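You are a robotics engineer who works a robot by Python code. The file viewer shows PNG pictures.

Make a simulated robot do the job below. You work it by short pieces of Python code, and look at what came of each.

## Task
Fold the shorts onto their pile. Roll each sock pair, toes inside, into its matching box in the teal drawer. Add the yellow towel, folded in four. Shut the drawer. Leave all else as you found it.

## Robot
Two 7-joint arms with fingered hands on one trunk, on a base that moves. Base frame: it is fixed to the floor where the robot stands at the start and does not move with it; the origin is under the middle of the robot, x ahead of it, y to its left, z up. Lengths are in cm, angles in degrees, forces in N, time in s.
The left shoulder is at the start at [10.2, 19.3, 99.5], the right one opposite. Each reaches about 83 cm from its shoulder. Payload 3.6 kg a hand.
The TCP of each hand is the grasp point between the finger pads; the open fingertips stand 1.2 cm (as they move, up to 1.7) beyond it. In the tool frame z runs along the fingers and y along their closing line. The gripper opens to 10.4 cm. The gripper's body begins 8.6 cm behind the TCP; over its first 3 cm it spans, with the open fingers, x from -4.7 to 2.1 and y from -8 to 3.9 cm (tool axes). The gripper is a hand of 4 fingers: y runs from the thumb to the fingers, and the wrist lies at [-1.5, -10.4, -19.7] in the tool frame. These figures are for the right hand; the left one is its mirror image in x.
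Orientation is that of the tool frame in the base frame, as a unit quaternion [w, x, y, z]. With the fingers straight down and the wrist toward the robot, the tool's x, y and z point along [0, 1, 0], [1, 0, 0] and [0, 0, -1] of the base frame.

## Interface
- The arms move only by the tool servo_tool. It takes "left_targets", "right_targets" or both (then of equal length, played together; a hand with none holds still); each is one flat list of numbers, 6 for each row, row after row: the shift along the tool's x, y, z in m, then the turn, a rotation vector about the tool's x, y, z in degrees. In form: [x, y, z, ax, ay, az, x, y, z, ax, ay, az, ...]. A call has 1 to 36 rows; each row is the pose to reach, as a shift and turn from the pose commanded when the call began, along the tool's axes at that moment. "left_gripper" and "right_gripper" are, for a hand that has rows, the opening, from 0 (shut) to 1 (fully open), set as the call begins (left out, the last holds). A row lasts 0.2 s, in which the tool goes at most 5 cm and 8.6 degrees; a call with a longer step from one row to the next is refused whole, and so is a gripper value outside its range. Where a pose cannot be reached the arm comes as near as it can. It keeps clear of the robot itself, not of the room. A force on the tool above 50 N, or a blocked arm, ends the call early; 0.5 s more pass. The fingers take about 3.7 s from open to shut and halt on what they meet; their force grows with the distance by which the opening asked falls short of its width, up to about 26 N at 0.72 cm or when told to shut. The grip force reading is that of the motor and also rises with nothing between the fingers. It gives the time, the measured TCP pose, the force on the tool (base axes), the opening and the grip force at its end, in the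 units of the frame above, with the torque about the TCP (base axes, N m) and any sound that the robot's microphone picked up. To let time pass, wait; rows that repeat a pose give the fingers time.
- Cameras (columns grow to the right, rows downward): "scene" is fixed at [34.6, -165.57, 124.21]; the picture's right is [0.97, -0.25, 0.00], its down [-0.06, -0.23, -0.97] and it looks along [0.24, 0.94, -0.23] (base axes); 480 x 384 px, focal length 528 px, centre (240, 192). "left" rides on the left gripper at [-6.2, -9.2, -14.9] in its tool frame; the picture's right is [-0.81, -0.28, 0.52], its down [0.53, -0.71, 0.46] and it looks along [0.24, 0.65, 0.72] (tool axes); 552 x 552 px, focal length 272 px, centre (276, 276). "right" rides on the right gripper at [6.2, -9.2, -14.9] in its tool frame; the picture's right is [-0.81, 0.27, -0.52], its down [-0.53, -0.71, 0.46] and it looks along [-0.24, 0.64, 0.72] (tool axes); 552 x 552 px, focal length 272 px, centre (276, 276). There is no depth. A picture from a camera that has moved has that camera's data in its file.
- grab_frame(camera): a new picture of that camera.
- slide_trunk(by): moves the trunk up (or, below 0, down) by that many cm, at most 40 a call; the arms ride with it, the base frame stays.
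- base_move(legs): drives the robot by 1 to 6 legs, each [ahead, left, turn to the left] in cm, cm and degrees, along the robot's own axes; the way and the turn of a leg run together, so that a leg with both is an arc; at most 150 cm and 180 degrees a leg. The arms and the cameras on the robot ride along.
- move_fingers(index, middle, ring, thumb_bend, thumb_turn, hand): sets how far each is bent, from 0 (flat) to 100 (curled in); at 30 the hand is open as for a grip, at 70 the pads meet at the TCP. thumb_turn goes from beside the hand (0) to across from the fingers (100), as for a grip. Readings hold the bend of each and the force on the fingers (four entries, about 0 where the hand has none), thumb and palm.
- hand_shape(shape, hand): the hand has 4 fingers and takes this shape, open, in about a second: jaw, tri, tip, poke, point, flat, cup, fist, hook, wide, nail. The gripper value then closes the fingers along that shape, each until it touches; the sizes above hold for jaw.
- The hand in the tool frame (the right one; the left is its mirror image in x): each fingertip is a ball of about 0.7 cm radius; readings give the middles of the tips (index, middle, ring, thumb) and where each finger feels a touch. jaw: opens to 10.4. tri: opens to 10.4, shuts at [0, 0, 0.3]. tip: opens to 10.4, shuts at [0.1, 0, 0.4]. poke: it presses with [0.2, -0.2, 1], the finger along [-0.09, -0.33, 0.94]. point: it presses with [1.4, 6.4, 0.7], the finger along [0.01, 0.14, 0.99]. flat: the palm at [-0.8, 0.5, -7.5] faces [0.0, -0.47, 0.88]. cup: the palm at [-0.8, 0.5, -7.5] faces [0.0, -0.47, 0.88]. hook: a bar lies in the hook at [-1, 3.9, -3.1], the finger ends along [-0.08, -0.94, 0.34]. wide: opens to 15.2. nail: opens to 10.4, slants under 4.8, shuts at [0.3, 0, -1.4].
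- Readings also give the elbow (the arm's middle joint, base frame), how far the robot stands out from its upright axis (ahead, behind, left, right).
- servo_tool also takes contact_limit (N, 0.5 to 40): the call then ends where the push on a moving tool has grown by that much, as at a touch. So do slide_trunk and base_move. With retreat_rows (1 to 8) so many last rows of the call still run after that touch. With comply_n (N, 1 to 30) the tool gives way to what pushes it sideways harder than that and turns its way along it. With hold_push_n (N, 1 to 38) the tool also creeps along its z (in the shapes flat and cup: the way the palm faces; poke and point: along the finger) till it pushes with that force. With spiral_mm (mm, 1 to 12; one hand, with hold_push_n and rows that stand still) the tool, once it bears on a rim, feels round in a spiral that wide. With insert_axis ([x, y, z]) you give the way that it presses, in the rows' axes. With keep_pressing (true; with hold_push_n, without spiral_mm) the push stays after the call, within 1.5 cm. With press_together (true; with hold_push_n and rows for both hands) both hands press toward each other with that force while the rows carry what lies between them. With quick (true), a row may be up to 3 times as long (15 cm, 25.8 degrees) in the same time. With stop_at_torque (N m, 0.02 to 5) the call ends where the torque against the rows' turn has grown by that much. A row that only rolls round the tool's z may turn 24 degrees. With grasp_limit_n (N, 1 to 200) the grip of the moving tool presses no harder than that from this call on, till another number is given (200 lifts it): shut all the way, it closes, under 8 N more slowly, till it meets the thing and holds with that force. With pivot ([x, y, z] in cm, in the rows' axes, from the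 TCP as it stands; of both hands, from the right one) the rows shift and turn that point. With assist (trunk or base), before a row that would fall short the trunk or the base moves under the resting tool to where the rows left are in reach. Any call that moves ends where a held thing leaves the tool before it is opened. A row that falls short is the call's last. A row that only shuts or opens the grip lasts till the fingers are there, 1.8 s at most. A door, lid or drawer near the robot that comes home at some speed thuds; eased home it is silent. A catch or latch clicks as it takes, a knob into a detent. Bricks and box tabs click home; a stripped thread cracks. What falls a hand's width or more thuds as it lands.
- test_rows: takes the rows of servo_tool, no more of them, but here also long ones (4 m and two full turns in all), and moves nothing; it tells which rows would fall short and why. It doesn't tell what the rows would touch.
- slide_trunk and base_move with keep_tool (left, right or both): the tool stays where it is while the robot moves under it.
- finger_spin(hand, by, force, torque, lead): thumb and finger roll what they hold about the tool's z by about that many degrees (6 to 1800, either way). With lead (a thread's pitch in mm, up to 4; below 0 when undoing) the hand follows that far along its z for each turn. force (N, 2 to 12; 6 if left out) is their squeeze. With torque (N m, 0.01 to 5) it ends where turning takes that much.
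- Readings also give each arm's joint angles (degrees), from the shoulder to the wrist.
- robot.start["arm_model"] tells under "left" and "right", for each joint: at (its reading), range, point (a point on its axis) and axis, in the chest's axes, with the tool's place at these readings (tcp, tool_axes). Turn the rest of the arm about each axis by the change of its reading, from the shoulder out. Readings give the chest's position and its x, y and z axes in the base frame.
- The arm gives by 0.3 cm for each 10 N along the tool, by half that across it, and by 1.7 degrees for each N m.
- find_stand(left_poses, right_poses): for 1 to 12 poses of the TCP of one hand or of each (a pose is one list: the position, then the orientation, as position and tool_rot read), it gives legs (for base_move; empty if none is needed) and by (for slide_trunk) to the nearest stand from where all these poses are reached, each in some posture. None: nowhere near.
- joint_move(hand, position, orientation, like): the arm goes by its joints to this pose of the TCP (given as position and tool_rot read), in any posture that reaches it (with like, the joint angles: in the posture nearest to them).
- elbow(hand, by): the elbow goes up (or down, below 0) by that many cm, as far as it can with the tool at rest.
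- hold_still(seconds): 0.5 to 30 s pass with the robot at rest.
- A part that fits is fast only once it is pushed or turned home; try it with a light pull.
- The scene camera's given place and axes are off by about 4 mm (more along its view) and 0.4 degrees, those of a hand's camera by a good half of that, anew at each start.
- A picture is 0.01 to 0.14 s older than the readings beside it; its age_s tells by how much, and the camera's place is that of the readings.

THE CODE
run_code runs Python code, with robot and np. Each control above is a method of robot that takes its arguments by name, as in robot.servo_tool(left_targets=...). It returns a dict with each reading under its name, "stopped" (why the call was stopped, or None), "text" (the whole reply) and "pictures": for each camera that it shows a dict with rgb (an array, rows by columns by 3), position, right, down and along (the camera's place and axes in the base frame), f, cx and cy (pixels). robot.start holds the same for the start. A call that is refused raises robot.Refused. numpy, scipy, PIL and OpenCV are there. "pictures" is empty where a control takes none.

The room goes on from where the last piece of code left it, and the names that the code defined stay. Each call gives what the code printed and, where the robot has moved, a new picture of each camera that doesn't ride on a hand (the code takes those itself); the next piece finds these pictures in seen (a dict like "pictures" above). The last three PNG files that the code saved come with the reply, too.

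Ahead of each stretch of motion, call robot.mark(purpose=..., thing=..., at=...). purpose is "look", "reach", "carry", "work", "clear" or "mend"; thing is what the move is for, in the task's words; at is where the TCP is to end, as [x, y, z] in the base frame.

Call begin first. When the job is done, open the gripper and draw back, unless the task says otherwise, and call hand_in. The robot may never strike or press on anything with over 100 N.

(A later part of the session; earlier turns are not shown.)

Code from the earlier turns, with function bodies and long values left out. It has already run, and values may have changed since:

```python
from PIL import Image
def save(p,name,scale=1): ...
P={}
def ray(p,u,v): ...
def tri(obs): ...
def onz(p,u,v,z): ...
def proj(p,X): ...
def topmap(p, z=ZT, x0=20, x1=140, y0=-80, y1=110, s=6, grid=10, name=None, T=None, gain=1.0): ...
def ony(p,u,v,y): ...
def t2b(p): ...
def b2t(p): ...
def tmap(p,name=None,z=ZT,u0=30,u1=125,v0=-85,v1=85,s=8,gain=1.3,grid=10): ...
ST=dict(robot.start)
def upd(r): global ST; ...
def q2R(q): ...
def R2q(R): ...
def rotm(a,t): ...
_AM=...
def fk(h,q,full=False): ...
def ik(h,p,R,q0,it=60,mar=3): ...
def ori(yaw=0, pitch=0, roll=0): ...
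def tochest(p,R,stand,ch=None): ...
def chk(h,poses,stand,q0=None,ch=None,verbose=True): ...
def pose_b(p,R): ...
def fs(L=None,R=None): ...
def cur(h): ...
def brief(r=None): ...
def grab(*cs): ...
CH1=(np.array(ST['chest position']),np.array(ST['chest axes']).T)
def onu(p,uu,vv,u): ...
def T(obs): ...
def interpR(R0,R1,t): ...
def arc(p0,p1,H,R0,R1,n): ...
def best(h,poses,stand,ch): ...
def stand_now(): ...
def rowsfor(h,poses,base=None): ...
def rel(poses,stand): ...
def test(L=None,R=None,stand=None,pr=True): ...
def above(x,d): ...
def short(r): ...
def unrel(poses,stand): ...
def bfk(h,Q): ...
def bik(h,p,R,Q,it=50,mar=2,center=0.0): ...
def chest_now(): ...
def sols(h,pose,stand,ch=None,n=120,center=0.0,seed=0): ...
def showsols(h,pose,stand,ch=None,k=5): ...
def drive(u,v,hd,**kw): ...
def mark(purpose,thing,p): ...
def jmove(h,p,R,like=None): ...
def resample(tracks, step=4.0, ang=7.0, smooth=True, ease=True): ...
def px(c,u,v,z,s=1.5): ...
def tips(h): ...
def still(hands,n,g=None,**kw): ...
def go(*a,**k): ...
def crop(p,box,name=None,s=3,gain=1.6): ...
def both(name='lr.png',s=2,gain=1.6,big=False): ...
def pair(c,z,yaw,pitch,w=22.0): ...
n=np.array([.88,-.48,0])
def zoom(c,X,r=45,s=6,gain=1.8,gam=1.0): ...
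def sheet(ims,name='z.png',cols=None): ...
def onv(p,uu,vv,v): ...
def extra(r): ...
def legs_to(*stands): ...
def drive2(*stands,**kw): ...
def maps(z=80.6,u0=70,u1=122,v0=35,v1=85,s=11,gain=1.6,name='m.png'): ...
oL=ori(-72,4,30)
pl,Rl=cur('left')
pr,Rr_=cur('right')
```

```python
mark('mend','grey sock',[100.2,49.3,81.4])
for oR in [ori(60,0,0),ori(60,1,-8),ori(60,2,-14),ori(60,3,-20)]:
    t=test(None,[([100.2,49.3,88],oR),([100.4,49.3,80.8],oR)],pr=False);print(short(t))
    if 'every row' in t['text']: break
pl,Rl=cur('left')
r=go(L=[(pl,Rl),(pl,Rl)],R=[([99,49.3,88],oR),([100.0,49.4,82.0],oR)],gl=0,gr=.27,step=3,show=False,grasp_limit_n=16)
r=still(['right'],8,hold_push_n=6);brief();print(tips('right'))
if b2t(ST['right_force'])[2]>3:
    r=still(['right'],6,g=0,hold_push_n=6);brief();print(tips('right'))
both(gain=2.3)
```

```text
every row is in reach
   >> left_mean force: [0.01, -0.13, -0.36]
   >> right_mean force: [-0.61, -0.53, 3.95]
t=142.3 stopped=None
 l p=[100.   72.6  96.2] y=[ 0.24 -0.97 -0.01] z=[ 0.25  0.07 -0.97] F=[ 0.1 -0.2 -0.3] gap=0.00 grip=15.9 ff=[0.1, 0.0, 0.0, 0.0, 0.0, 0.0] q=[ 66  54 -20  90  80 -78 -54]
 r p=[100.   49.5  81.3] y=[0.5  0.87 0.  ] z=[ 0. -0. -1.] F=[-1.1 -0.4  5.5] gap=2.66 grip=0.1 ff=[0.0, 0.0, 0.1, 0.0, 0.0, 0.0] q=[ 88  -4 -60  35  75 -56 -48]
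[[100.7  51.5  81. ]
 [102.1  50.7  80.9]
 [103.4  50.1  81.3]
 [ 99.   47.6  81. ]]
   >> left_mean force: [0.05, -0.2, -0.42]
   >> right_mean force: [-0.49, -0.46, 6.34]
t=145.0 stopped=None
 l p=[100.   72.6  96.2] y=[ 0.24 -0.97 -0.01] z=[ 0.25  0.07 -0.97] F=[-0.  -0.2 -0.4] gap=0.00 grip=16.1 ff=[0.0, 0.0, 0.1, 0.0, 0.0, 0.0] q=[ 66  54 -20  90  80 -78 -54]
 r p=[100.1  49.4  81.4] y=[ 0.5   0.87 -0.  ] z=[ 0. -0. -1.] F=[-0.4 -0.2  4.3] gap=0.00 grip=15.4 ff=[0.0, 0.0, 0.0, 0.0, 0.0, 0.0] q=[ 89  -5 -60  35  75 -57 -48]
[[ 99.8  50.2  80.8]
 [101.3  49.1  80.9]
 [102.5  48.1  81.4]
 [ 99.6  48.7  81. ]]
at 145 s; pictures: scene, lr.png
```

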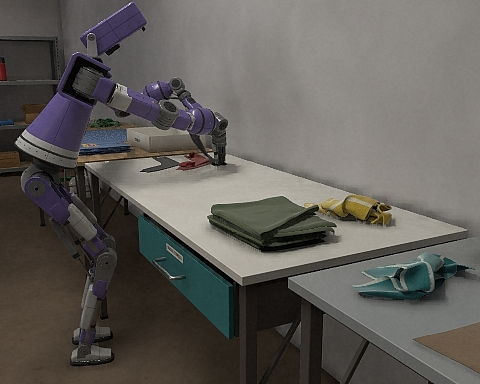

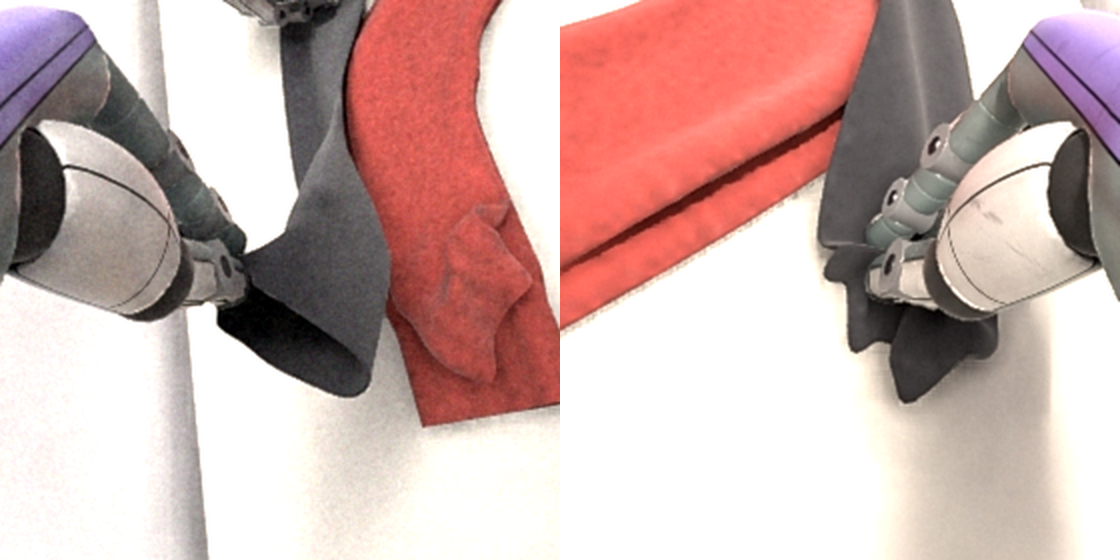

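```python
mark('carry','grey sock',[68.4,51.8,82.4])
pr,Rr_=cur('right')
r=go(R=[(pr+[0,0,3],Rr_),([98,48,93],ori(48)),([87.2,47.8,96.2],ori(22))],step=3)
both(big=True,gain=1.9)
grab('scene');crop(P['scene'],(100,80,280,200),'scene.png',s=5,gain=1.5)
```

```text
t=147.3 stopped=None
 l p=[100.   72.6  96.2] y=[ 0.24 -0.97 -0.01] z=[ 0.25  0.07 -0.97] F=[ 0.1 -0.4 -0.3] gap=0.00 grip=16.9 ff=[0.0, 0.0, 0.1, 0.0, 0.0, 0.0] q=[ 66  54 -20  90  80 -78 -54]
 r p=[87.1 47.7 95.9] y=[0.93 0.37 0.  ] z=[ 0.  0. -1.] F=[ 0.2  0.1 -0.7] gap=0.00 grip=16.4 ff=[0.0, 0.0, 0.0, 0.1, 0.1, 0.0] q=[ 89  21 -66 111  44 -83  42]
at 148 s; pictures: scene, lr.png, scene.png
```

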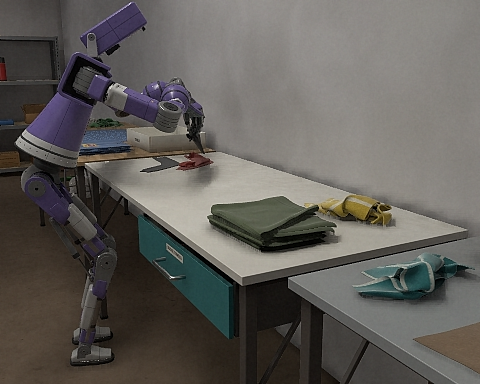

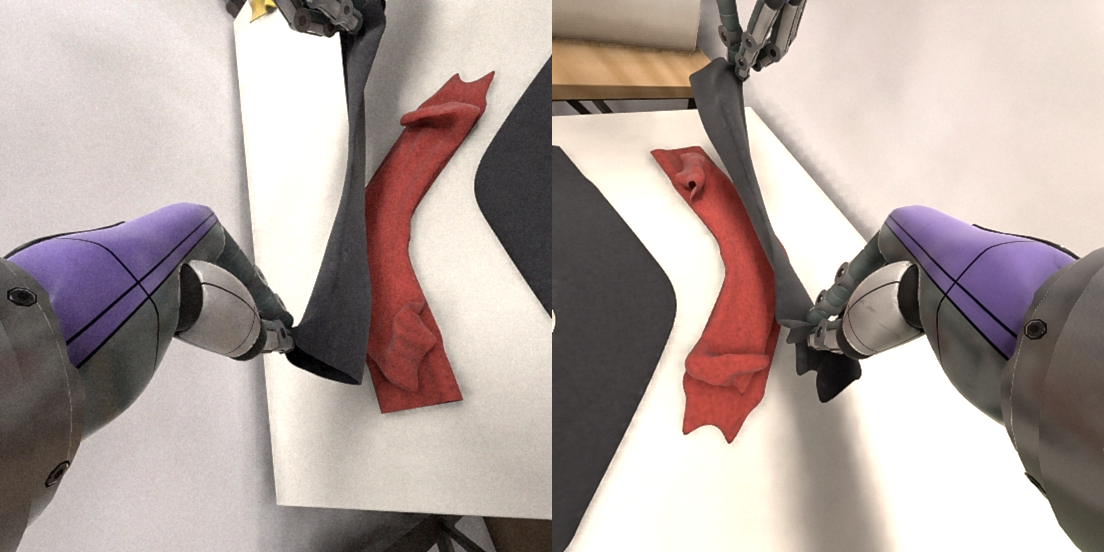

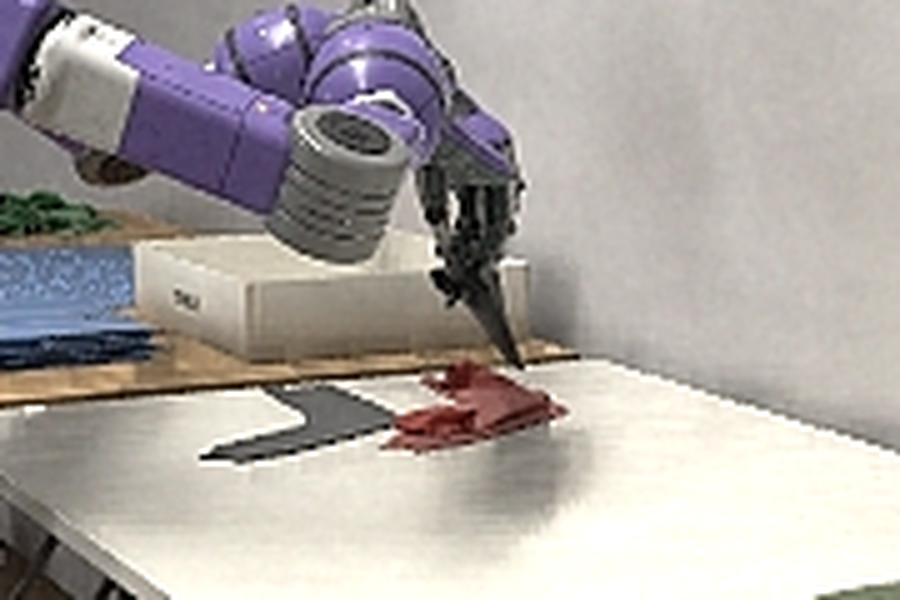

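```python
drive(27,54,-13)
cB=np.array([81.8,77.3,82.3]);tB=np.array([69.4,52.2,82.3])
Ls=[(cB+7.5*n+[0,0,12],ori(-76,0,15)),(cB+6.5*n+[0,0,8],ori(-76,0,15)),(cB+3.5*n+[0,0,4.5],ori(-76,2,18))]
Rs=[(tB+7.5*n+[0,0,12],ori(22)),(tB+6.5*n+[0,0,8],ori(22)),(tB+3.5*n+[0,0,4.5],ori(22))]
r=go(L=Ls,R=Rs,step=2.5)
both(big=True,gain=1.9);maps(z=80.8,u0=55,u1=107,v0=38,v1=88,gain=2.2)
```

```text
stand [ 26.9  54.  -12.6] None
t=150.6 stopped=None
 l p=[85.3 75.6 86.6] y=[ 0.23 -0.97  0.04] z=[ 0.31  0.04 -0.95] F=[-0.2 -0.3  0.1] gap=0.00 grip=16.1 ff=[0.0, 0.0, 0.0, 0.0, 0.0, 0.0] q=[ 44  57 -14  94  83 -62 -63]
 r p=[72.8 50.5 86.6] y=[ 0.93  0.37 -0.  ] z=[-0.  0. -1.] F=[ 0.2  0.4 -0.5] gap=0.00 grip=15.8 ff=[0.0, 0.1, 0.0, 0.1, 0.0, 0.0] q=[ 78  21 -72 111  31 -77  46]
at 151 s; pictures: scene, lr.png, m.png
```

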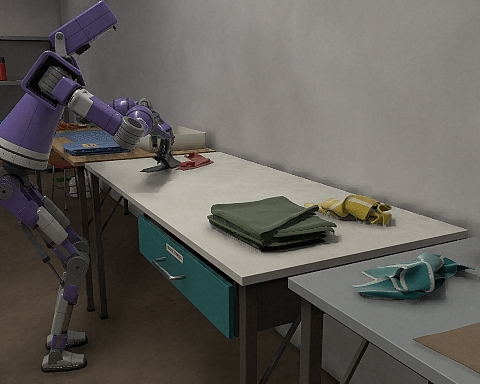

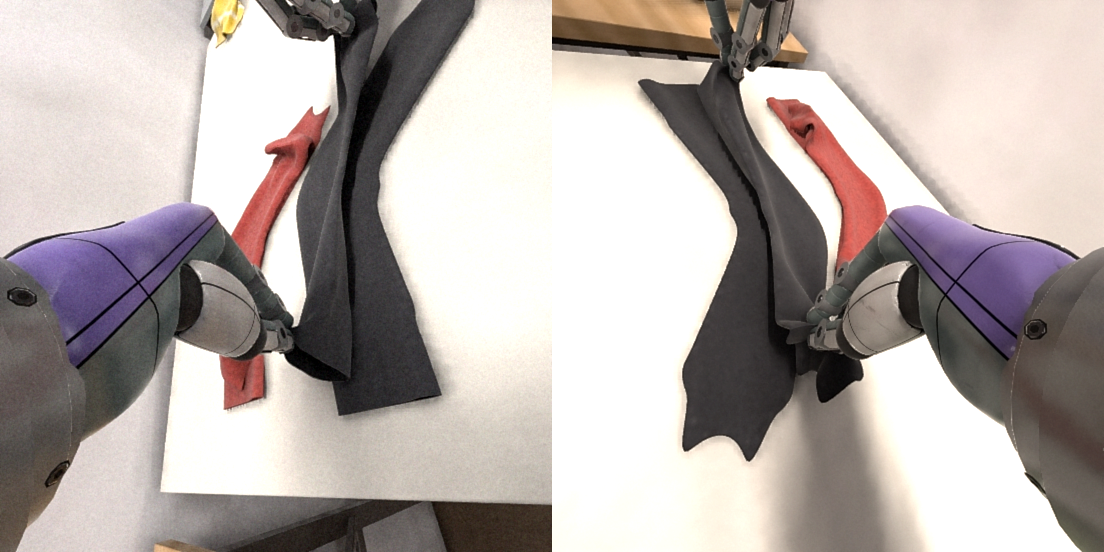

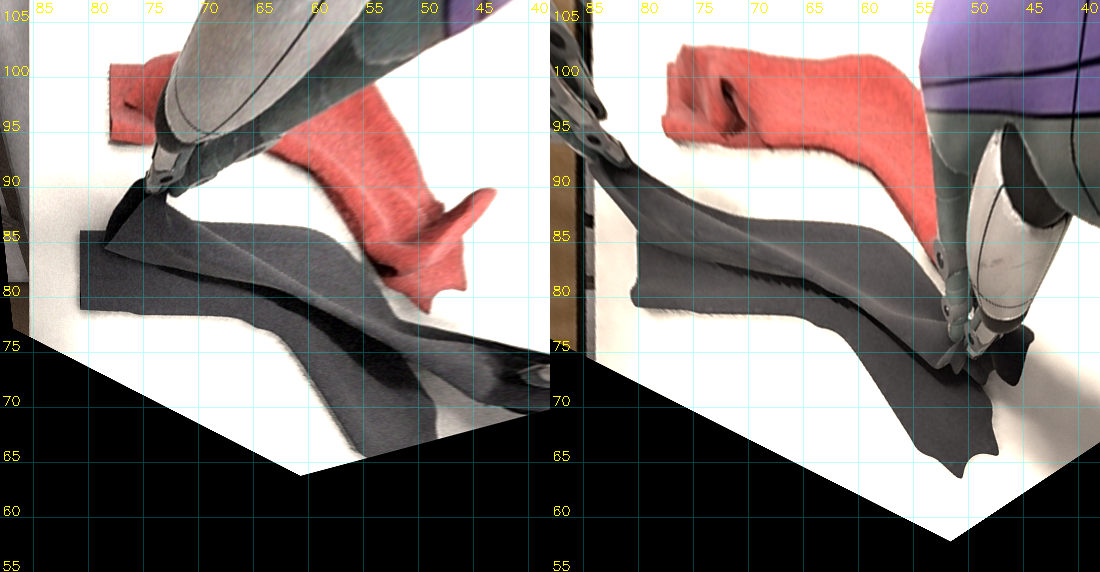

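```python
Ls=[(cB+0.6*n+[0,0.3,2.5],ori(-76,3,22)),(cB+0.2*n+[0,0.6,0.1],ori(-76,3,24))]
Rs=[(tB+0.3*n+[0,0,2.5],ori(22)),(tB-0.5*n+[-.4,-.2,0.1],ori(22))]
r=go(L=Ls,R=Rs,step=1.5)
both(big=True,gain=1.9);maps(z=80.8,u0=55,u1=107,v0=38,v1=88,gain=2.2)
```

```text
t=152.3 stopped=None
 l p=[81.9 77.8 82.4] y=[ 0.22 -0.97  0.05] z=[ 0.4   0.05 -0.91] F=[-0.1 -0.5 -0.3] gap=0.00 grip=16.2 ff=[0.0, 0.0, 0.1, 0.0, 0.1, 0.1] q=[ 24  60  -6  99  84 -49 -71]
 r p=[68.6 52.2 82.4] y=[0.93 0.38 0.  ] z=[ 0. -0. -1.] F=[ 0.   0.5 -0.4] gap=0.00 grip=15.6 ff=[0.0, 0.1, 0.0, 0.0, 0.1, 0.1] q=[ 72  21 -78 114  22 -76  51]
at 152 s; pictures: scene, lr.png, m.png
```

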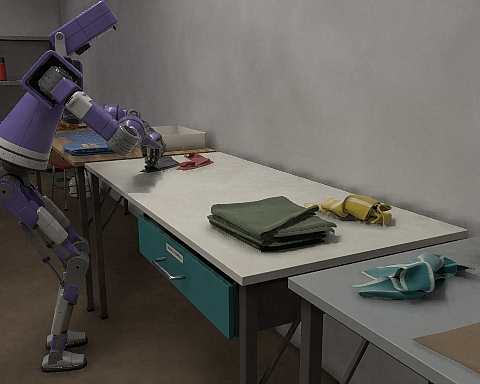

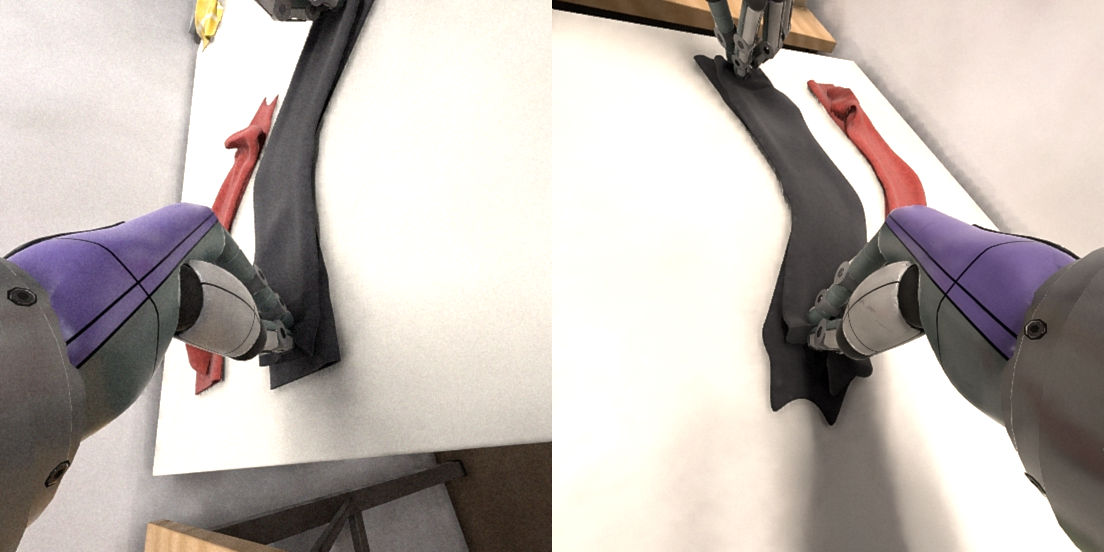

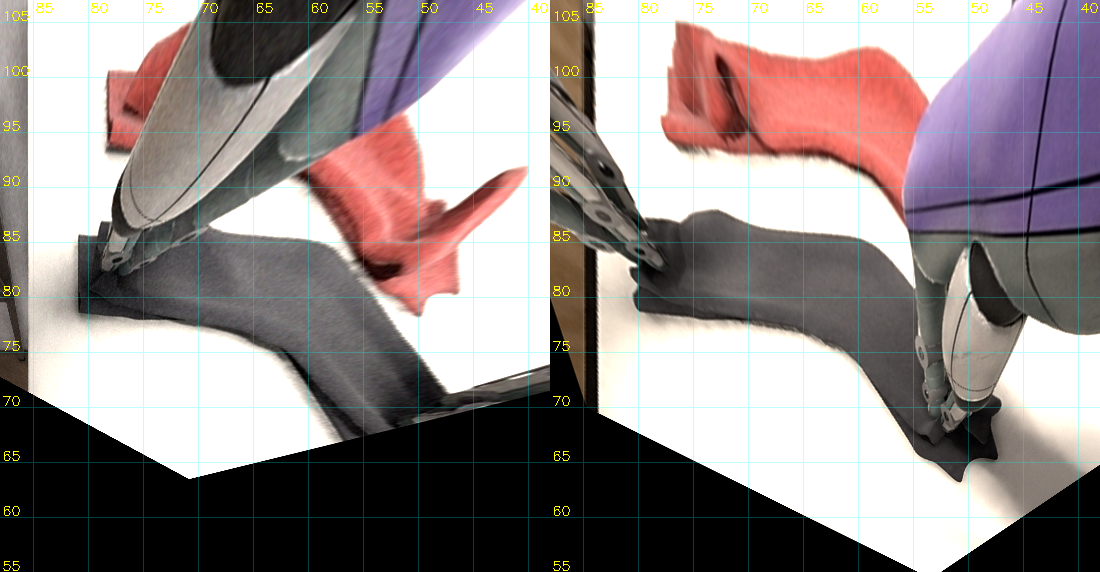

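```python
pl,Rl=cur('left');pr,Rr_=cur('right')
r=go(L=[(pl+[-.7,0.7,0],Rl)],R=[(pr+[-.7,.8,0],Rr_)],step=.6,show=False)
mark('clear','grey sock',[67,52,90])
pl,Rl=cur('left');pr,Rr_=cur('right')
r=go(L=[(pl+[0,0.3,0.4],Rl)],R=[(pr+[-.2,-.2,0.4],Rr_)],gl=.3,gr=.45,step=.1,show=False)
r=go(L=[(pl+[0,0.5,4],Rl),([78,72,97],ori(-70,0,0))],R=[(pr+[-.3,-.3,4],Rr_),([67,51,89],ori(34))],step=3)
both(big=True,gain=1.9);maps(z=80.8,u0=55,u1=107,v0=38,v1=88,gain=2.2)
```

```text
t=157.5 stopped=None
 l p=[78. 72. 97.] y=[ 0.34 -0.94 -0.01] z=[-0.    0.01 -1.  ] F=[-0.3 -0.3 -0.1] gap=3.08 grip=0.1 ff=[0.0, 0.0, 0.0, 0.0, 0.0, 0.0] q=[ 53  65 -15 108  92 -78 -32]
 r p=[67. 51. 89.] y=[ 0.83  0.56 -0.  ] z=[-0. -0. -1.] F=[-0.2  0.3 -0.5] gap=4.45 grip=0.0 ff=[0.0, 0.0, 0.1, 0.0, 0.0, 0.1] q=[ 79  26 -73 123  37 -78  41]
at 157 s; pictures: scene, lr.png, m.png
```

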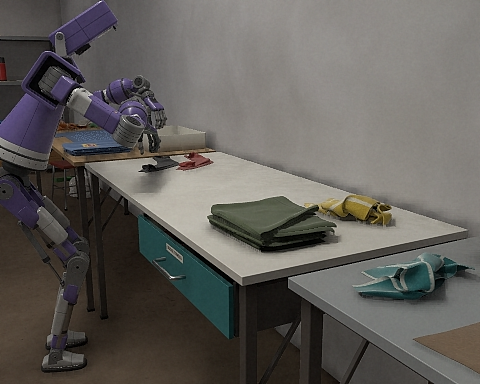

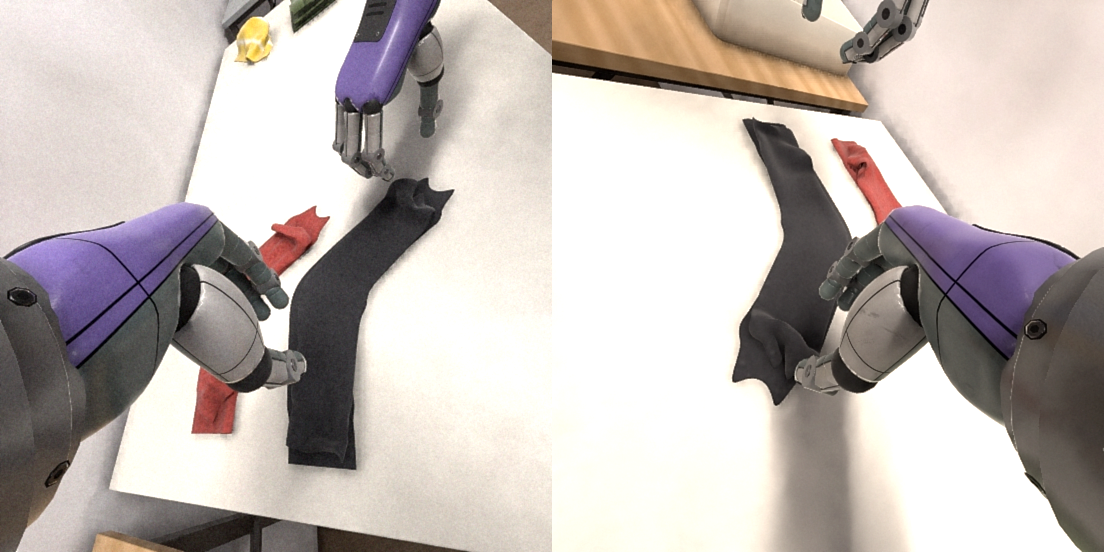

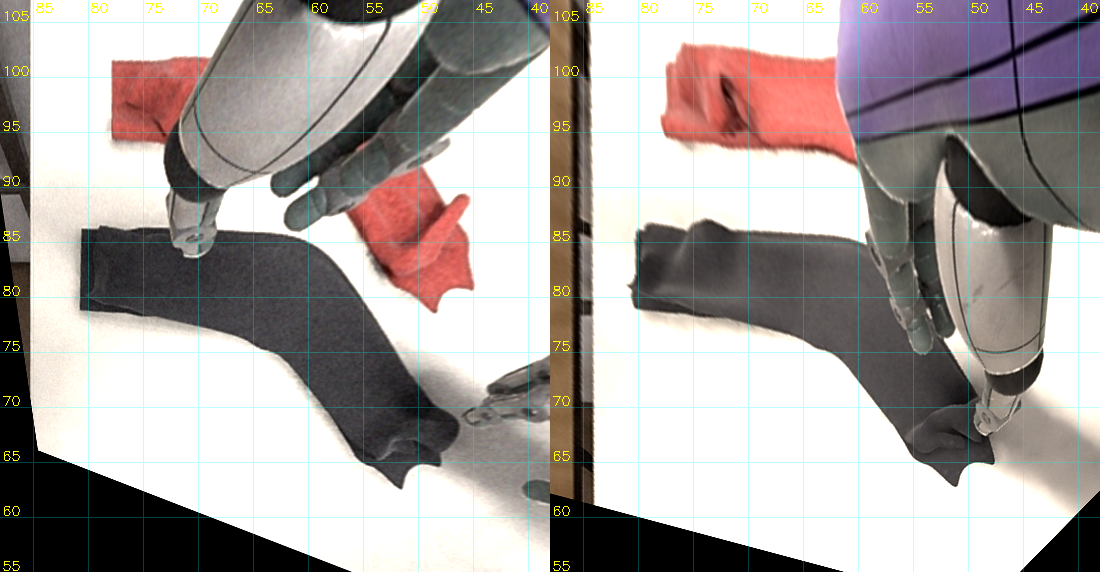

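```python
def sweep_ok(h,pos,yaw,p0,p1,stand=(0,0,0),z0=81.5,z1=84,n=60,ch=None):
    ch=ch or CH1
    Q,mg,W,e=sols(h,([pos[0],pos[1],z0],ori(yaw,p0)),stand,ch,n=n)
    if not len(Q): return None
    rg=_AM[h]['rg'];m=mg.copy();Q0=Q.copy();mv=np.zeros(len(Q));alive=np.ones(len(Q),bool);reach=np.full(len(Q),float(p0))
    d=np.array([np.cos(np.radians(yaw)),np.sin(np.radians(yaw)),0])
    for t in np.linspace(0,1,9)[1:]:
        p=np.array([pos[0],pos[1],z0+(z1-z0)*t])+d*4*t*np.sign(p0-p1)
        pc,Rc=tochest(p,ori(yaw,p0+(p1-p0)*t),stand,ch)
        Qn,e,pts=bik(h,pc,Rc,Q,it=12,center=0.05)
        alive&=(e<.4)&(np.abs(Qn-Q).max(1)<45);reach[alive]=p0+(p1-p0)*t;Q=Qn
        m=np.minimum(m,np.minimum(Q-rg[:,0],rg[:,1]-Q).min(1))
    if not alive.any(): return ('to',reach[np.argmax(np.abs(reach-p0))])
    i=np.argmax(np.where(alive,m,-99));return (round(m[i]),Q0[i].round().astype(int),Q[i].round().astype(int))
for pos in [(38,-25),(38,-10),(48,-25),(48,-10),(48,3),(56,-20)]:
    for yaw in (35,60,90,125):
        print(pos,yaw,sweep_ok('right',pos,yaw,35,-70))
```

```text
(38, -25) 35 (10, array([-14,  63,  -2, 116,   7,  11,  37]), array([  98,   31,  -96,   74,   85, -104,   10]))
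(38, -25) 60 (10, array([   3,   58,   -3,  101,  137,  -46, -100]), array([ 100,   29, -101,   88,   77, -104,    3]))
(38, -25) 90 (9, array([  35,   55,  -23,   79,  131,  -81, -104]), array([  99,   31, -105,  108,   64, -106,   -7]))
(38, -25) 125 (12, array([  99,   45, -123,   54,  -15,   98,   40]), array([ 102,   35, -118,  130, -136,  103,  159]))
(38, -10) 35 (11, array([ 64,  66, -99, 127, -59, -40, 110]), array([ 105,    7, -108,   61,  100,  -98,   19]))
(38, -10) 60 (19, array([ 52,  68, -74, 116,  22,  10,  24]), array([ 108,    2, -115,   70,   96,  -96,    9]))
(38, -10) 90 (7, array([ 33,  41, -23,  97, 112, -69, -85]), array([ 102,    3, -108,   88,   75, -104,    0]))
(38, -10) 125 (11, array([  69,   38,  -62,   71,  128,  -91, -107]), array([ 105,    4, -117,  112,   62, -102,  -10]))
(48, -25) 35 ('to', np.float64(-56.875))
(48, -25) 60 (9, array([ 37,  58, -30,  83, 141, -48, -99]), array([  97,   15,  -90,   53,   67, -106,  -21]))
(48, -25) 90 (14, array([ 76,  49, -73,  49, -27,  84,  63]), array([ 108,   21, -113,   84, -109,   94,  158]))
(48, -25) 125 None
(48, -10) 35 ('to', np.float64(-56.875))
(48, -10) 60 ('to', np.float64(-56.875))
(48, -10) 90 (13, array([ 62,  40, -51,  72, -50,  66,  84]), array([ 101,   -3, -104,   61, -110,  102,  158]))
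(48, -10) 125 None
(48, 3) 35 ('to', np.float64(-43.75))
(48, 3) 60 ('to', np.float64(-43.75))
(48, 3) 90 ('to', np.float64(-56.875))
(48, 3) 125 None
(56, -20) 35 ('to', np.float64(-43.75))
(56, -20) 60 ('to', np.float64(-43.75))
(56, -20) 90 None
(56, -20) 125 None
at 157 s; pictures: none, as the robot has not moved
```

```python
def fdir(yaw): return np.array([np.cos(np.radians(yaw)),np.sin(np.radians(yaw)),0])
def ldir(yaw): return fdir(yaw+90)
notch=np.array([65.0,49.8,0]);yaw=34
c=notch+3.3*fdir(yaw)+0.6*ldir(yaw)
mark('reach','grey socks',c+[0,0,81.4])
r=go(R=[(c+[0,0,85],ori(yaw)),(c+[0,0,82.1],ori(yaw))],gr=.47,step=1.5,show=False)
r=still(['right'],6,hold_push_n=6);print(tips('right'))
grab('left','right');ims=[zoom('left',c+[0,0,81],50,5,2.6,.8),zoom('right',c+[0,0,81],80,3,2.6,.8)]
mark('work','grey socks',c+[0,0,81.4])
r=still(['right'],10,g=0,hold_push_n=6,grasp_limit_n=14);brief();print(tips('right'))
grab('left','right');ims+=[zoom('left',c+[0,0,81],50,5,2.6,.8),zoom('right',c+[0,0,81],80,3,2.6,.8)]
sheet(ims,cols=2)
```

```text
>> left_mean force: [-0.18, -0.37, -0.17]
   >> right_mean force: [-0.06, 0.08, 2.77]
[[69.7 54.4 81. ]
 [70.7 53.1 81.1]
 [71.7 51.7 81.4]
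 [64.7 50.4 81.1]]
   >> left_mean force: [-0.16, -0.42, -0.22]
   >> right_mean force: [0.0, 0.32, 5.94]
t=164.9 stopped=None
 l p=[77.9 72.1 97. ] y=[ 0.34 -0.94 -0.  ] z=[ 0.  0. -1.] F=[-0.2 -0.4 -0.3] gap=3.08 grip=0.0 ff=[0.0, 0.0, 0.0, 0.2, 0.0, 0.0] q=[ 53  65 -15 108  92 -78 -32]
 r p=[67.4 52.3 81.5] y=[0.83 0.56 0.  ] z=[-0.    0.01 -1.  ] F=[0.  0.5 5.6] gap=0.00 grip=14.1 ff=[0.0, 0.1, 0.1, 0.1, 0.0, 0.0] q=[ 72  24 -78 114  28 -68  39]
[[67.5 53.  81. ]
 [68.5 51.8 81. ]
 [68.9 50.1 81.3]
 [66.6 51.7 81.1]]
at 165 s; pictures: scene, z.png
```

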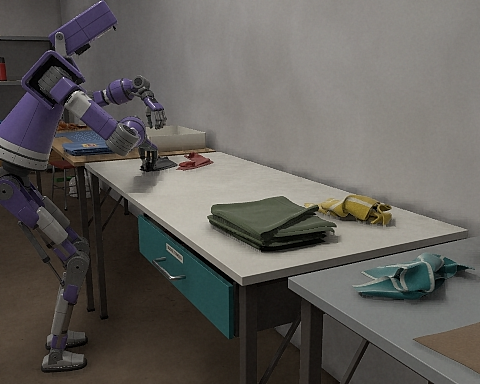

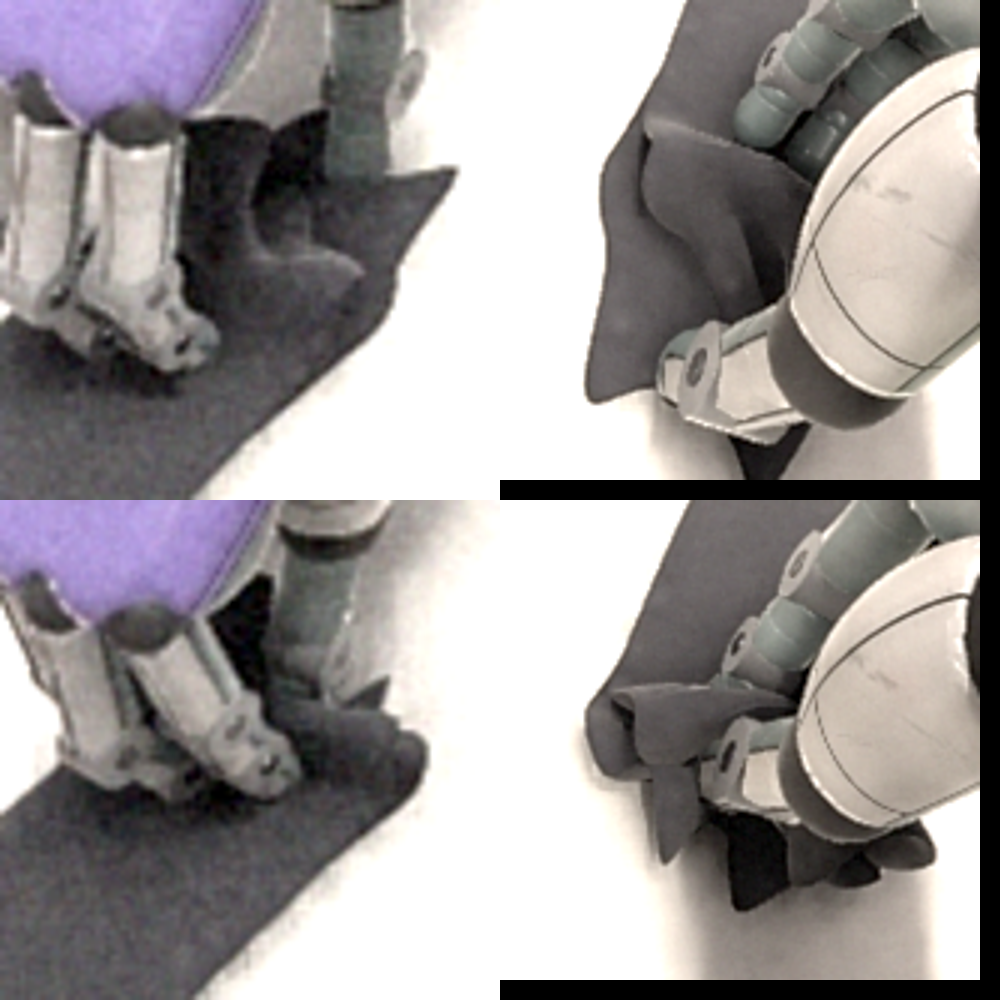

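```python
mark('work','grey socks',[63,38,82.8])
yaw=44
c=np.array([63.0,38.0,0])
p,R=cur('right')
print(short(test(None,[(c+[0,0,82.3],ori(yaw)),(c+fdir(yaw)+[0,0,83.2],ori(yaw,-60))],pr=False)))
r=go(R=[(p+[-.3,-.5,0.9],R),(c+[0,0,82.3],ori(yaw))],step=2,show=False)
grab('left');ims=[zoom('left',c+[5,8,81],110,2,2.2,.8)]
r=go(R=[(c+0.5*fdir(yaw)+[0,0,82.8],ori(yaw,-30)),(c+1.5*fdir(yaw)+[0,0,83.2],ori(yaw,-58))],ang=6)
grab('left','right','scene');ims+=[zoom('left',c+[0,0,81],45,5,2.6,.8),zoom('right',c+[0,0,81],110,2,2.6,.8),zoom('scene',c+[0,0,85],37,6,1.8,.8)]
sheet(ims,cols=2)
```

```text
every row is in reach
t=169.7 stopped=None
 l p=[78.  72.1 96.9] y=[ 0.34 -0.94 -0.01] z=[ 0.    0.01 -1.  ] F=[ 0.2 -0.4 -0.3] gap=3.08 grip=0.0 ff=[0.0, 0.0, 0.0, 0.1, 0.0, 0.0] q=[ 53  65 -15 108  92 -78 -32]
 r p=[64.1 39.1 83.2] y=[ 0.38  0.36 -0.85] z=[-0.61 -0.59 -0.53] F=[-0.3  0.2 -0.4] gap=0.00 grip=14.6 ff=[0.1, 0.1, 0.0, 0.0, 0.0, 0.0] q=[  95   13  -91   83   75 -102   15]
at 170 s; pictures: scene, z.png
```

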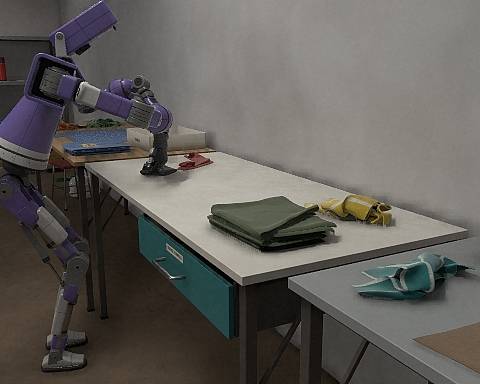

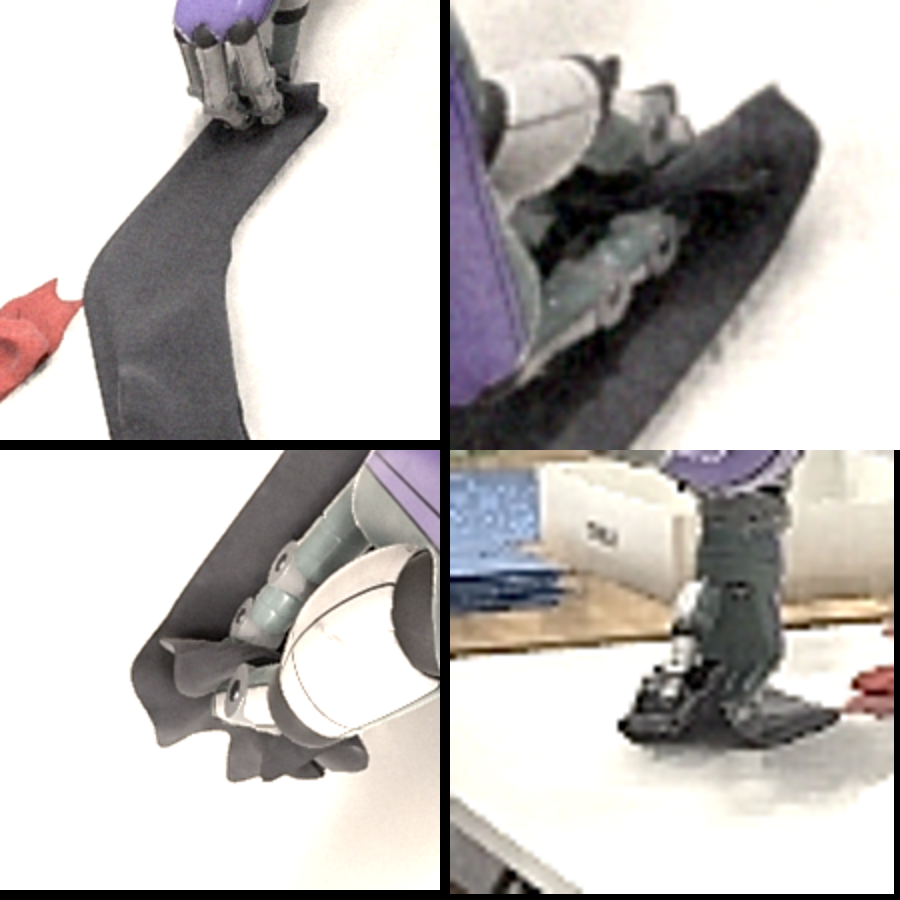

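```python
def avg(c,n=4):
    ps=[robot.grab_frame(camera=c)['pictures'][c] for _ in range(n)]
    p=dict(ps[-1]);p['rgb']=np.mean([q['rgb'].astype(float) for q in ps],0);P[c]=p;return p
def enh(c,X,r=45,s=6,lo=15,hi=110):
    p=P[c] if isinstance(c,str) else c
    uv,_=proj(p,t2b(X));u,v=int(uv[0]),int(uv[1])
    a=(255*np.clip((p['rgb'].astype(float)-lo)/(hi-lo),0,1)**.8).astype(np.uint8)
    return Image.fromarray(a).crop((u-r,v-r,u+r,v+r)).resize((int(2*r*s),int(2*r*s)),Image.BICUBIC)
avg('left');avg('right');avg('scene')
X=cur('right')[0]
sheet([enh('left',X,45,7,10,80),enh('right',X,90,3.5,10,80),enh('scene',X,30,10.5,15,110)],cols=2)
```

```text
at 170 s; pictures: z.png
```

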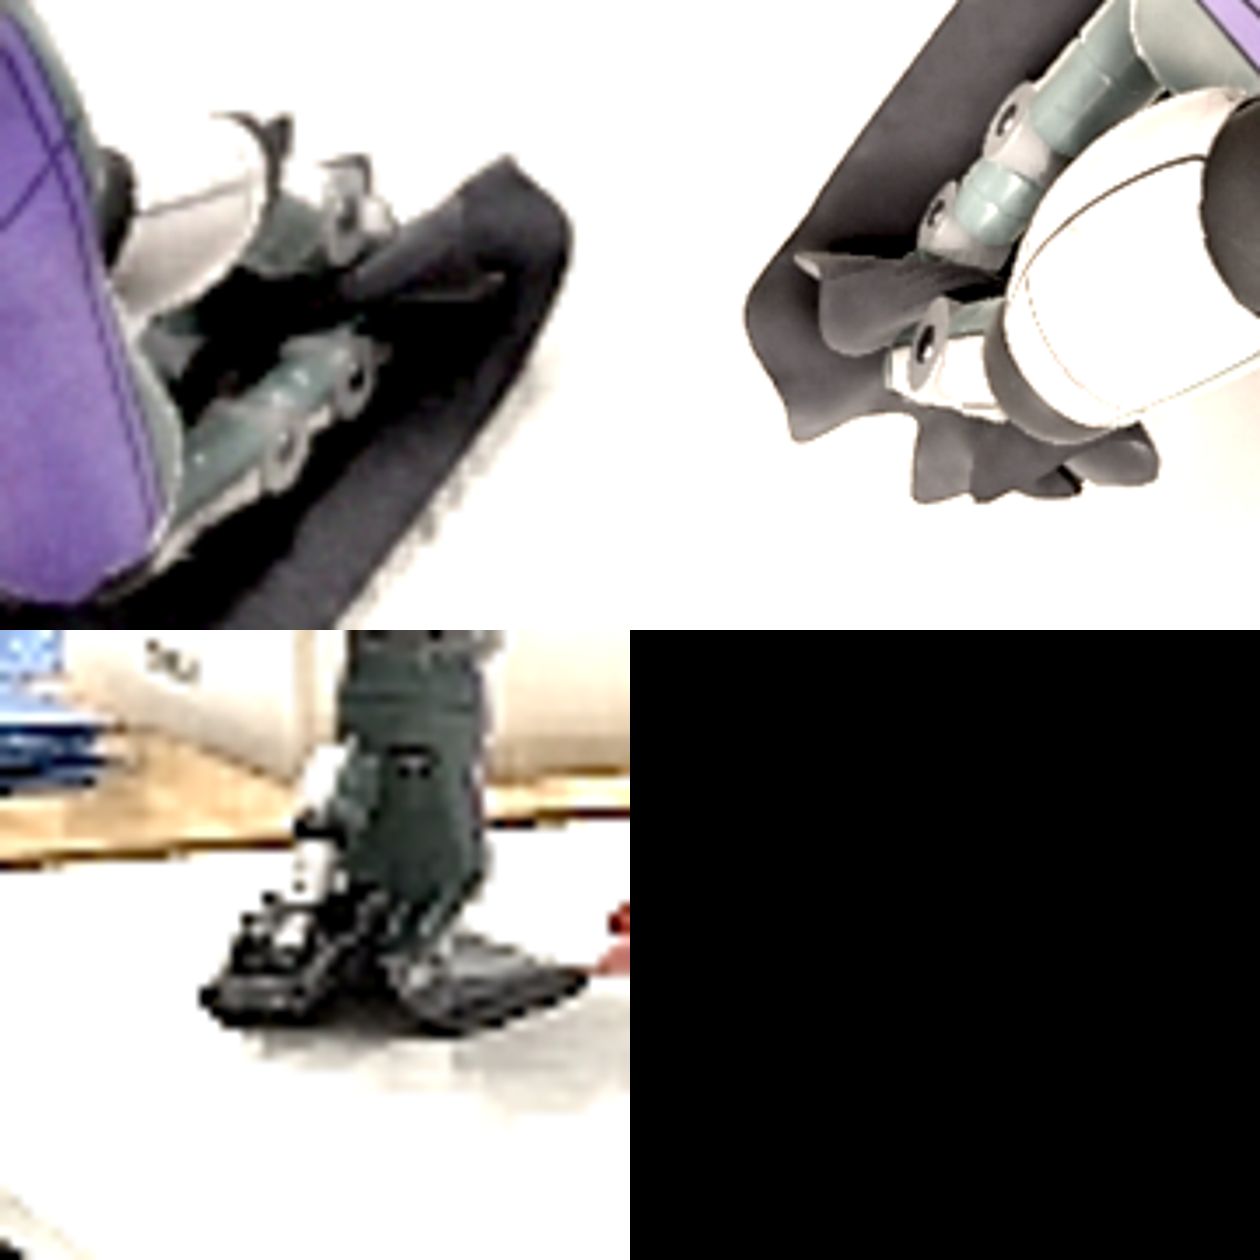

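```python
f=fdir(yaw);p,R=cur('right')
r=go(R=[(p+2.0*f+[0,0,-.2],ori(yaw,-60))],step=.8,show=False)
r=go(R=[(p+3.0*f+[0,0,.3],ori(yaw,-60)),(p+5.5*f+[0,0,.6],ori(yaw,-58))],gr=.17,step=.7,show=False)
r=go(R=[(p+6.5*f+[0,0,3],ori(yaw,-45)),(p+2*f+[0,0,5.5],ori(yaw,5))],gr=.5)
avg('left');avg('right');avg('scene')
X=p+[0,0,-2]
sheet([enh('left',X,45,7,10,80),enh('right',X,90,3.5,10,80),enh('scene',X,30,10.5,15,110)],cols=3)
maps(z=81.2,u0=50,u1=90,v0=25,v1=75,gain=2.4)
```

```text
t=175.3 stopped=None
 l p=[78.  72.1 96.9] y=[ 0.34 -0.94 -0.  ] z=[-0.  0. -1.] F=[-0.2  0.  -0.2] gap=3.08 grip=0.1 ff=[0.0, 0.1, 0.0, 0.0, 0.0, 0.0] q=[ 53  65 -15 108  92 -78 -32]
 r p=[65.5 40.5 88.8] y=[0.71 0.69 0.09] z=[ 0.06  0.06 -1.  ] F=[-0.4  0.5 -0.6] gap=5.09 grip=0.0 ff=[0.0, 0.0, 0.0, 0.0, 0.0, 0.0] q=[ 79  52 -73 128  52 -53  19]
at 175 s; pictures: scene, z.png, m.png
```

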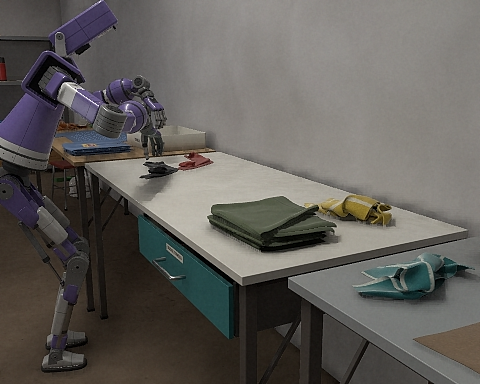

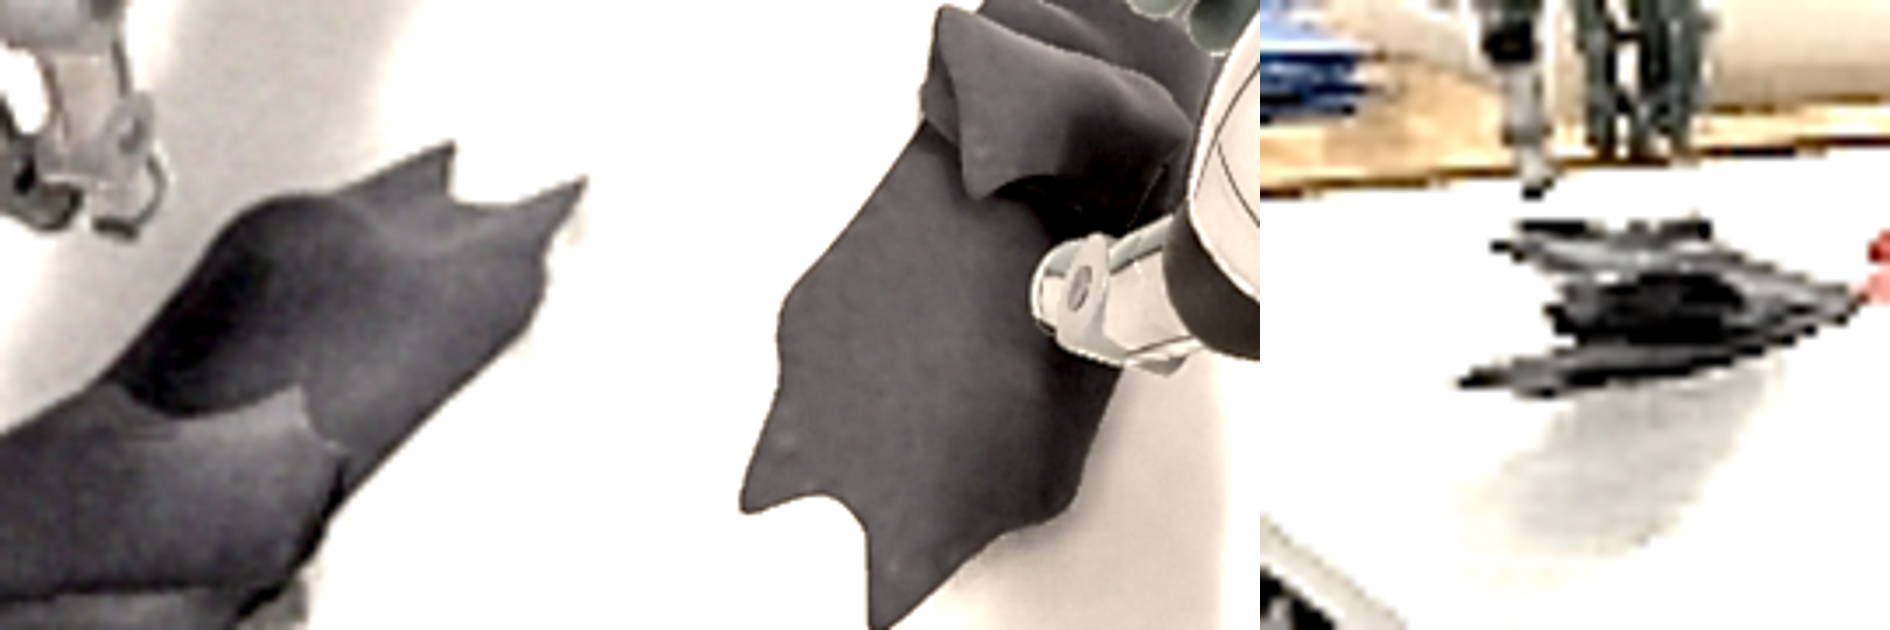

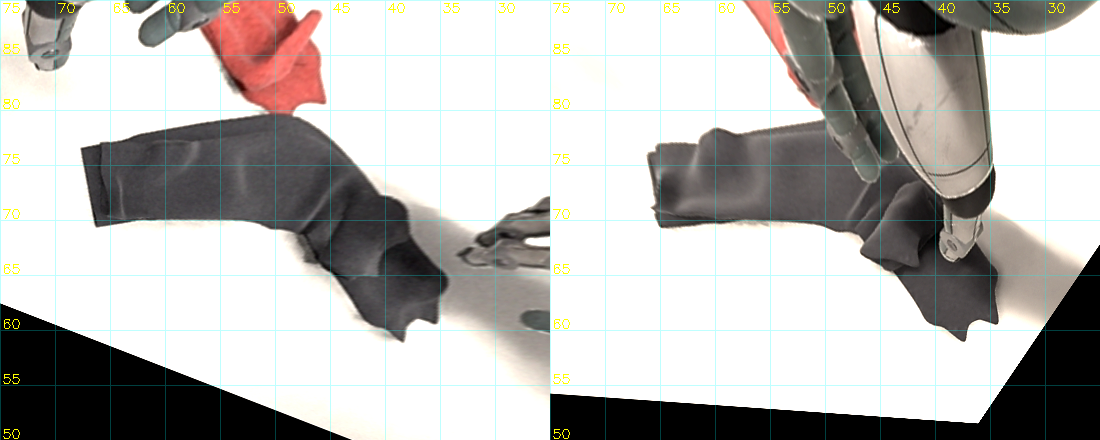

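```python
def epx(c,X,r,s,x,y):
    p=P[c];uv,_=proj(p,t2b(X));return (p,int(uv[0])-r+x/s,int(uv[1])-r+y/s)
print('upper horn',T([epx('left',X,45,7,302,390),epx('right',X,90,3.5,347,200)]))
print('lower horn near',T([epx('left',X,45,7,588,176),epx('right',X,90,3.5,112,512)]))
print('lower horn far',T([epx('left',X,45,7,454,142),epx('right',X,90,3.5,245,630)]))
pp=epx('scene',X,30,10.5,400,270);print('apex',onv(pp[0],pp[1],pp[2],41))
sheet([enh('left',[68,43,82],60,6,10,80),enh('right',[68,43,82],90,4,10,80)],cols=2)
```

```text
upper horn (array([65.2, 41.4, 81.9]), [0.32, 0.32])
lower horn near (array([58.9, 37.4, 80.6]), [0.23, 0.23])
lower horn far (array([60.6, 34.4, 80.6]), [0.22, 0.22])
apex [68.  41.  82.7]
at 175 s; pictures: z.png
```

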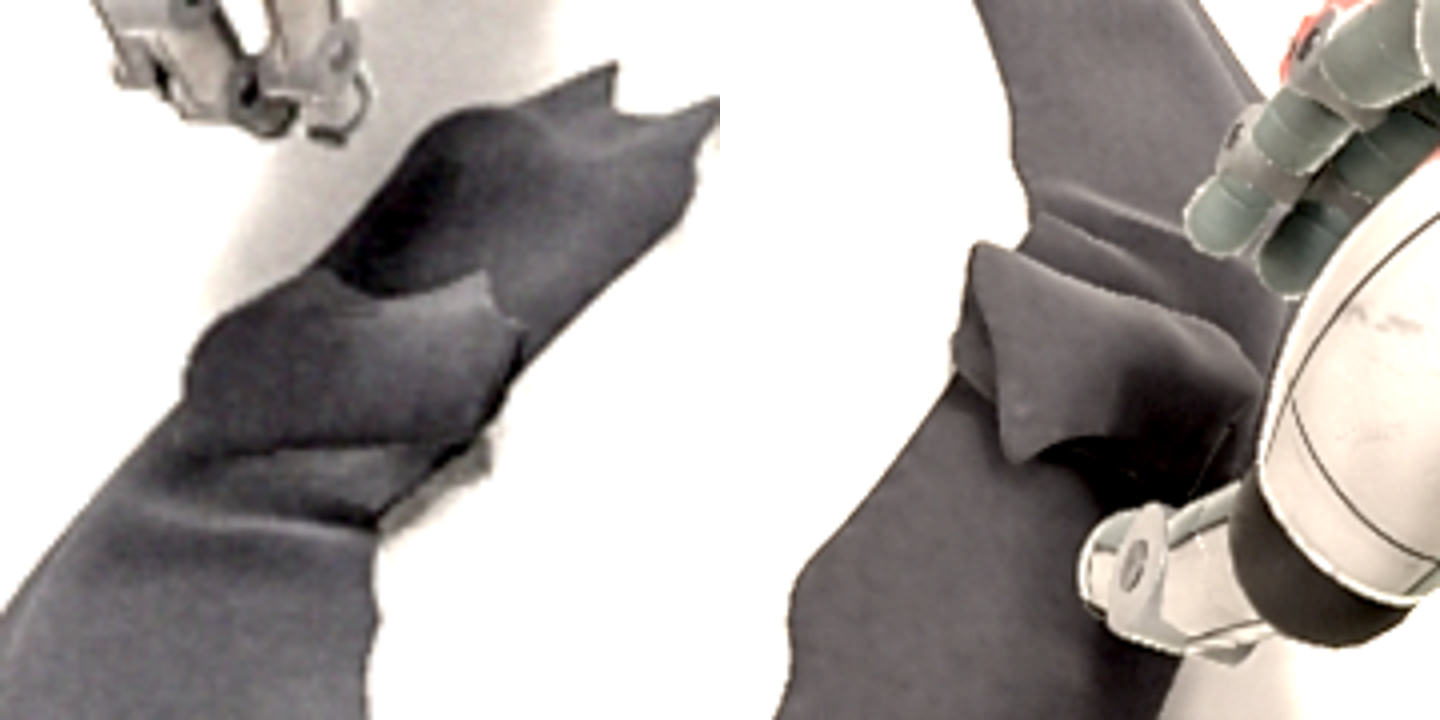

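```python
yaw=42;N0=np.array([61.0,37.0,0]);f=fdir(yaw);l=ldir(yaw)
def fing(s,zb,g=3.0,pitch=-12,lat=0.6):
    # TCP such that finger tips' lowest point is at sock coordinate s, height zb
    R=ori(yaw,pitch);tip=R@np.array([0,g/2+.7,.38]);return (N0+s*f+lat*l+[0,0,zb+.7]-tip,R)
mark('mend','grey socks',fing(2,80.6)[0])
oL=ori(-105,12,0)
r=go(L=[([75.5,56,88],oL),([75,53,82.0],oL)],R=[fing(9.4,85),fing(9.4,83)],gl=.1,gr=.3,step=3,show=False)
r=still(['left'],5,hold_push_n=3);
r=go(R=[fing(9.2,81.5),fing(7,81.0),fing(5,80.65),fing(1.8,80.55)],step=.8,smooth=False)
avg('left');avg('right')
X=N0+5*f+[0,0,81]
sheet([enh('left',X,70,5,10,80),enh('right',X,100,3.5,10,80)],cols=2)
```

```text
>> left_mean force: [-0.05, 0.31, 1.42]
   >> right_mean force: [-0.3, 0.2, -0.37]
t=182.2 stopped=None
 l p=[75.  52.8 81.7] y=[-0.25 -0.94  0.21] z=[-0.05 -0.2  -0.98] F=[ 0.3 -0.9  2.5] gap=1.18 grip=0.1 ff=[0.0, 0.0, 0.0, 0.0, 0.0, 0.1] q=[ 57  33 -34  87  88 -77 -68]
 r p=[60.3 37.3 82. ] y=[ 0.73  0.65 -0.21] z=[-0.15 -0.14 -0.98] F=[-0.1  0.2 -0.5] gap=3.12 grip=0.1 ff=[0.0, 0.0, 0.0, 0.0, 0.1, 0.0] q=[ 78  50 -80 127  50 -65  23]
at 182 s; pictures: scene, z.png
```

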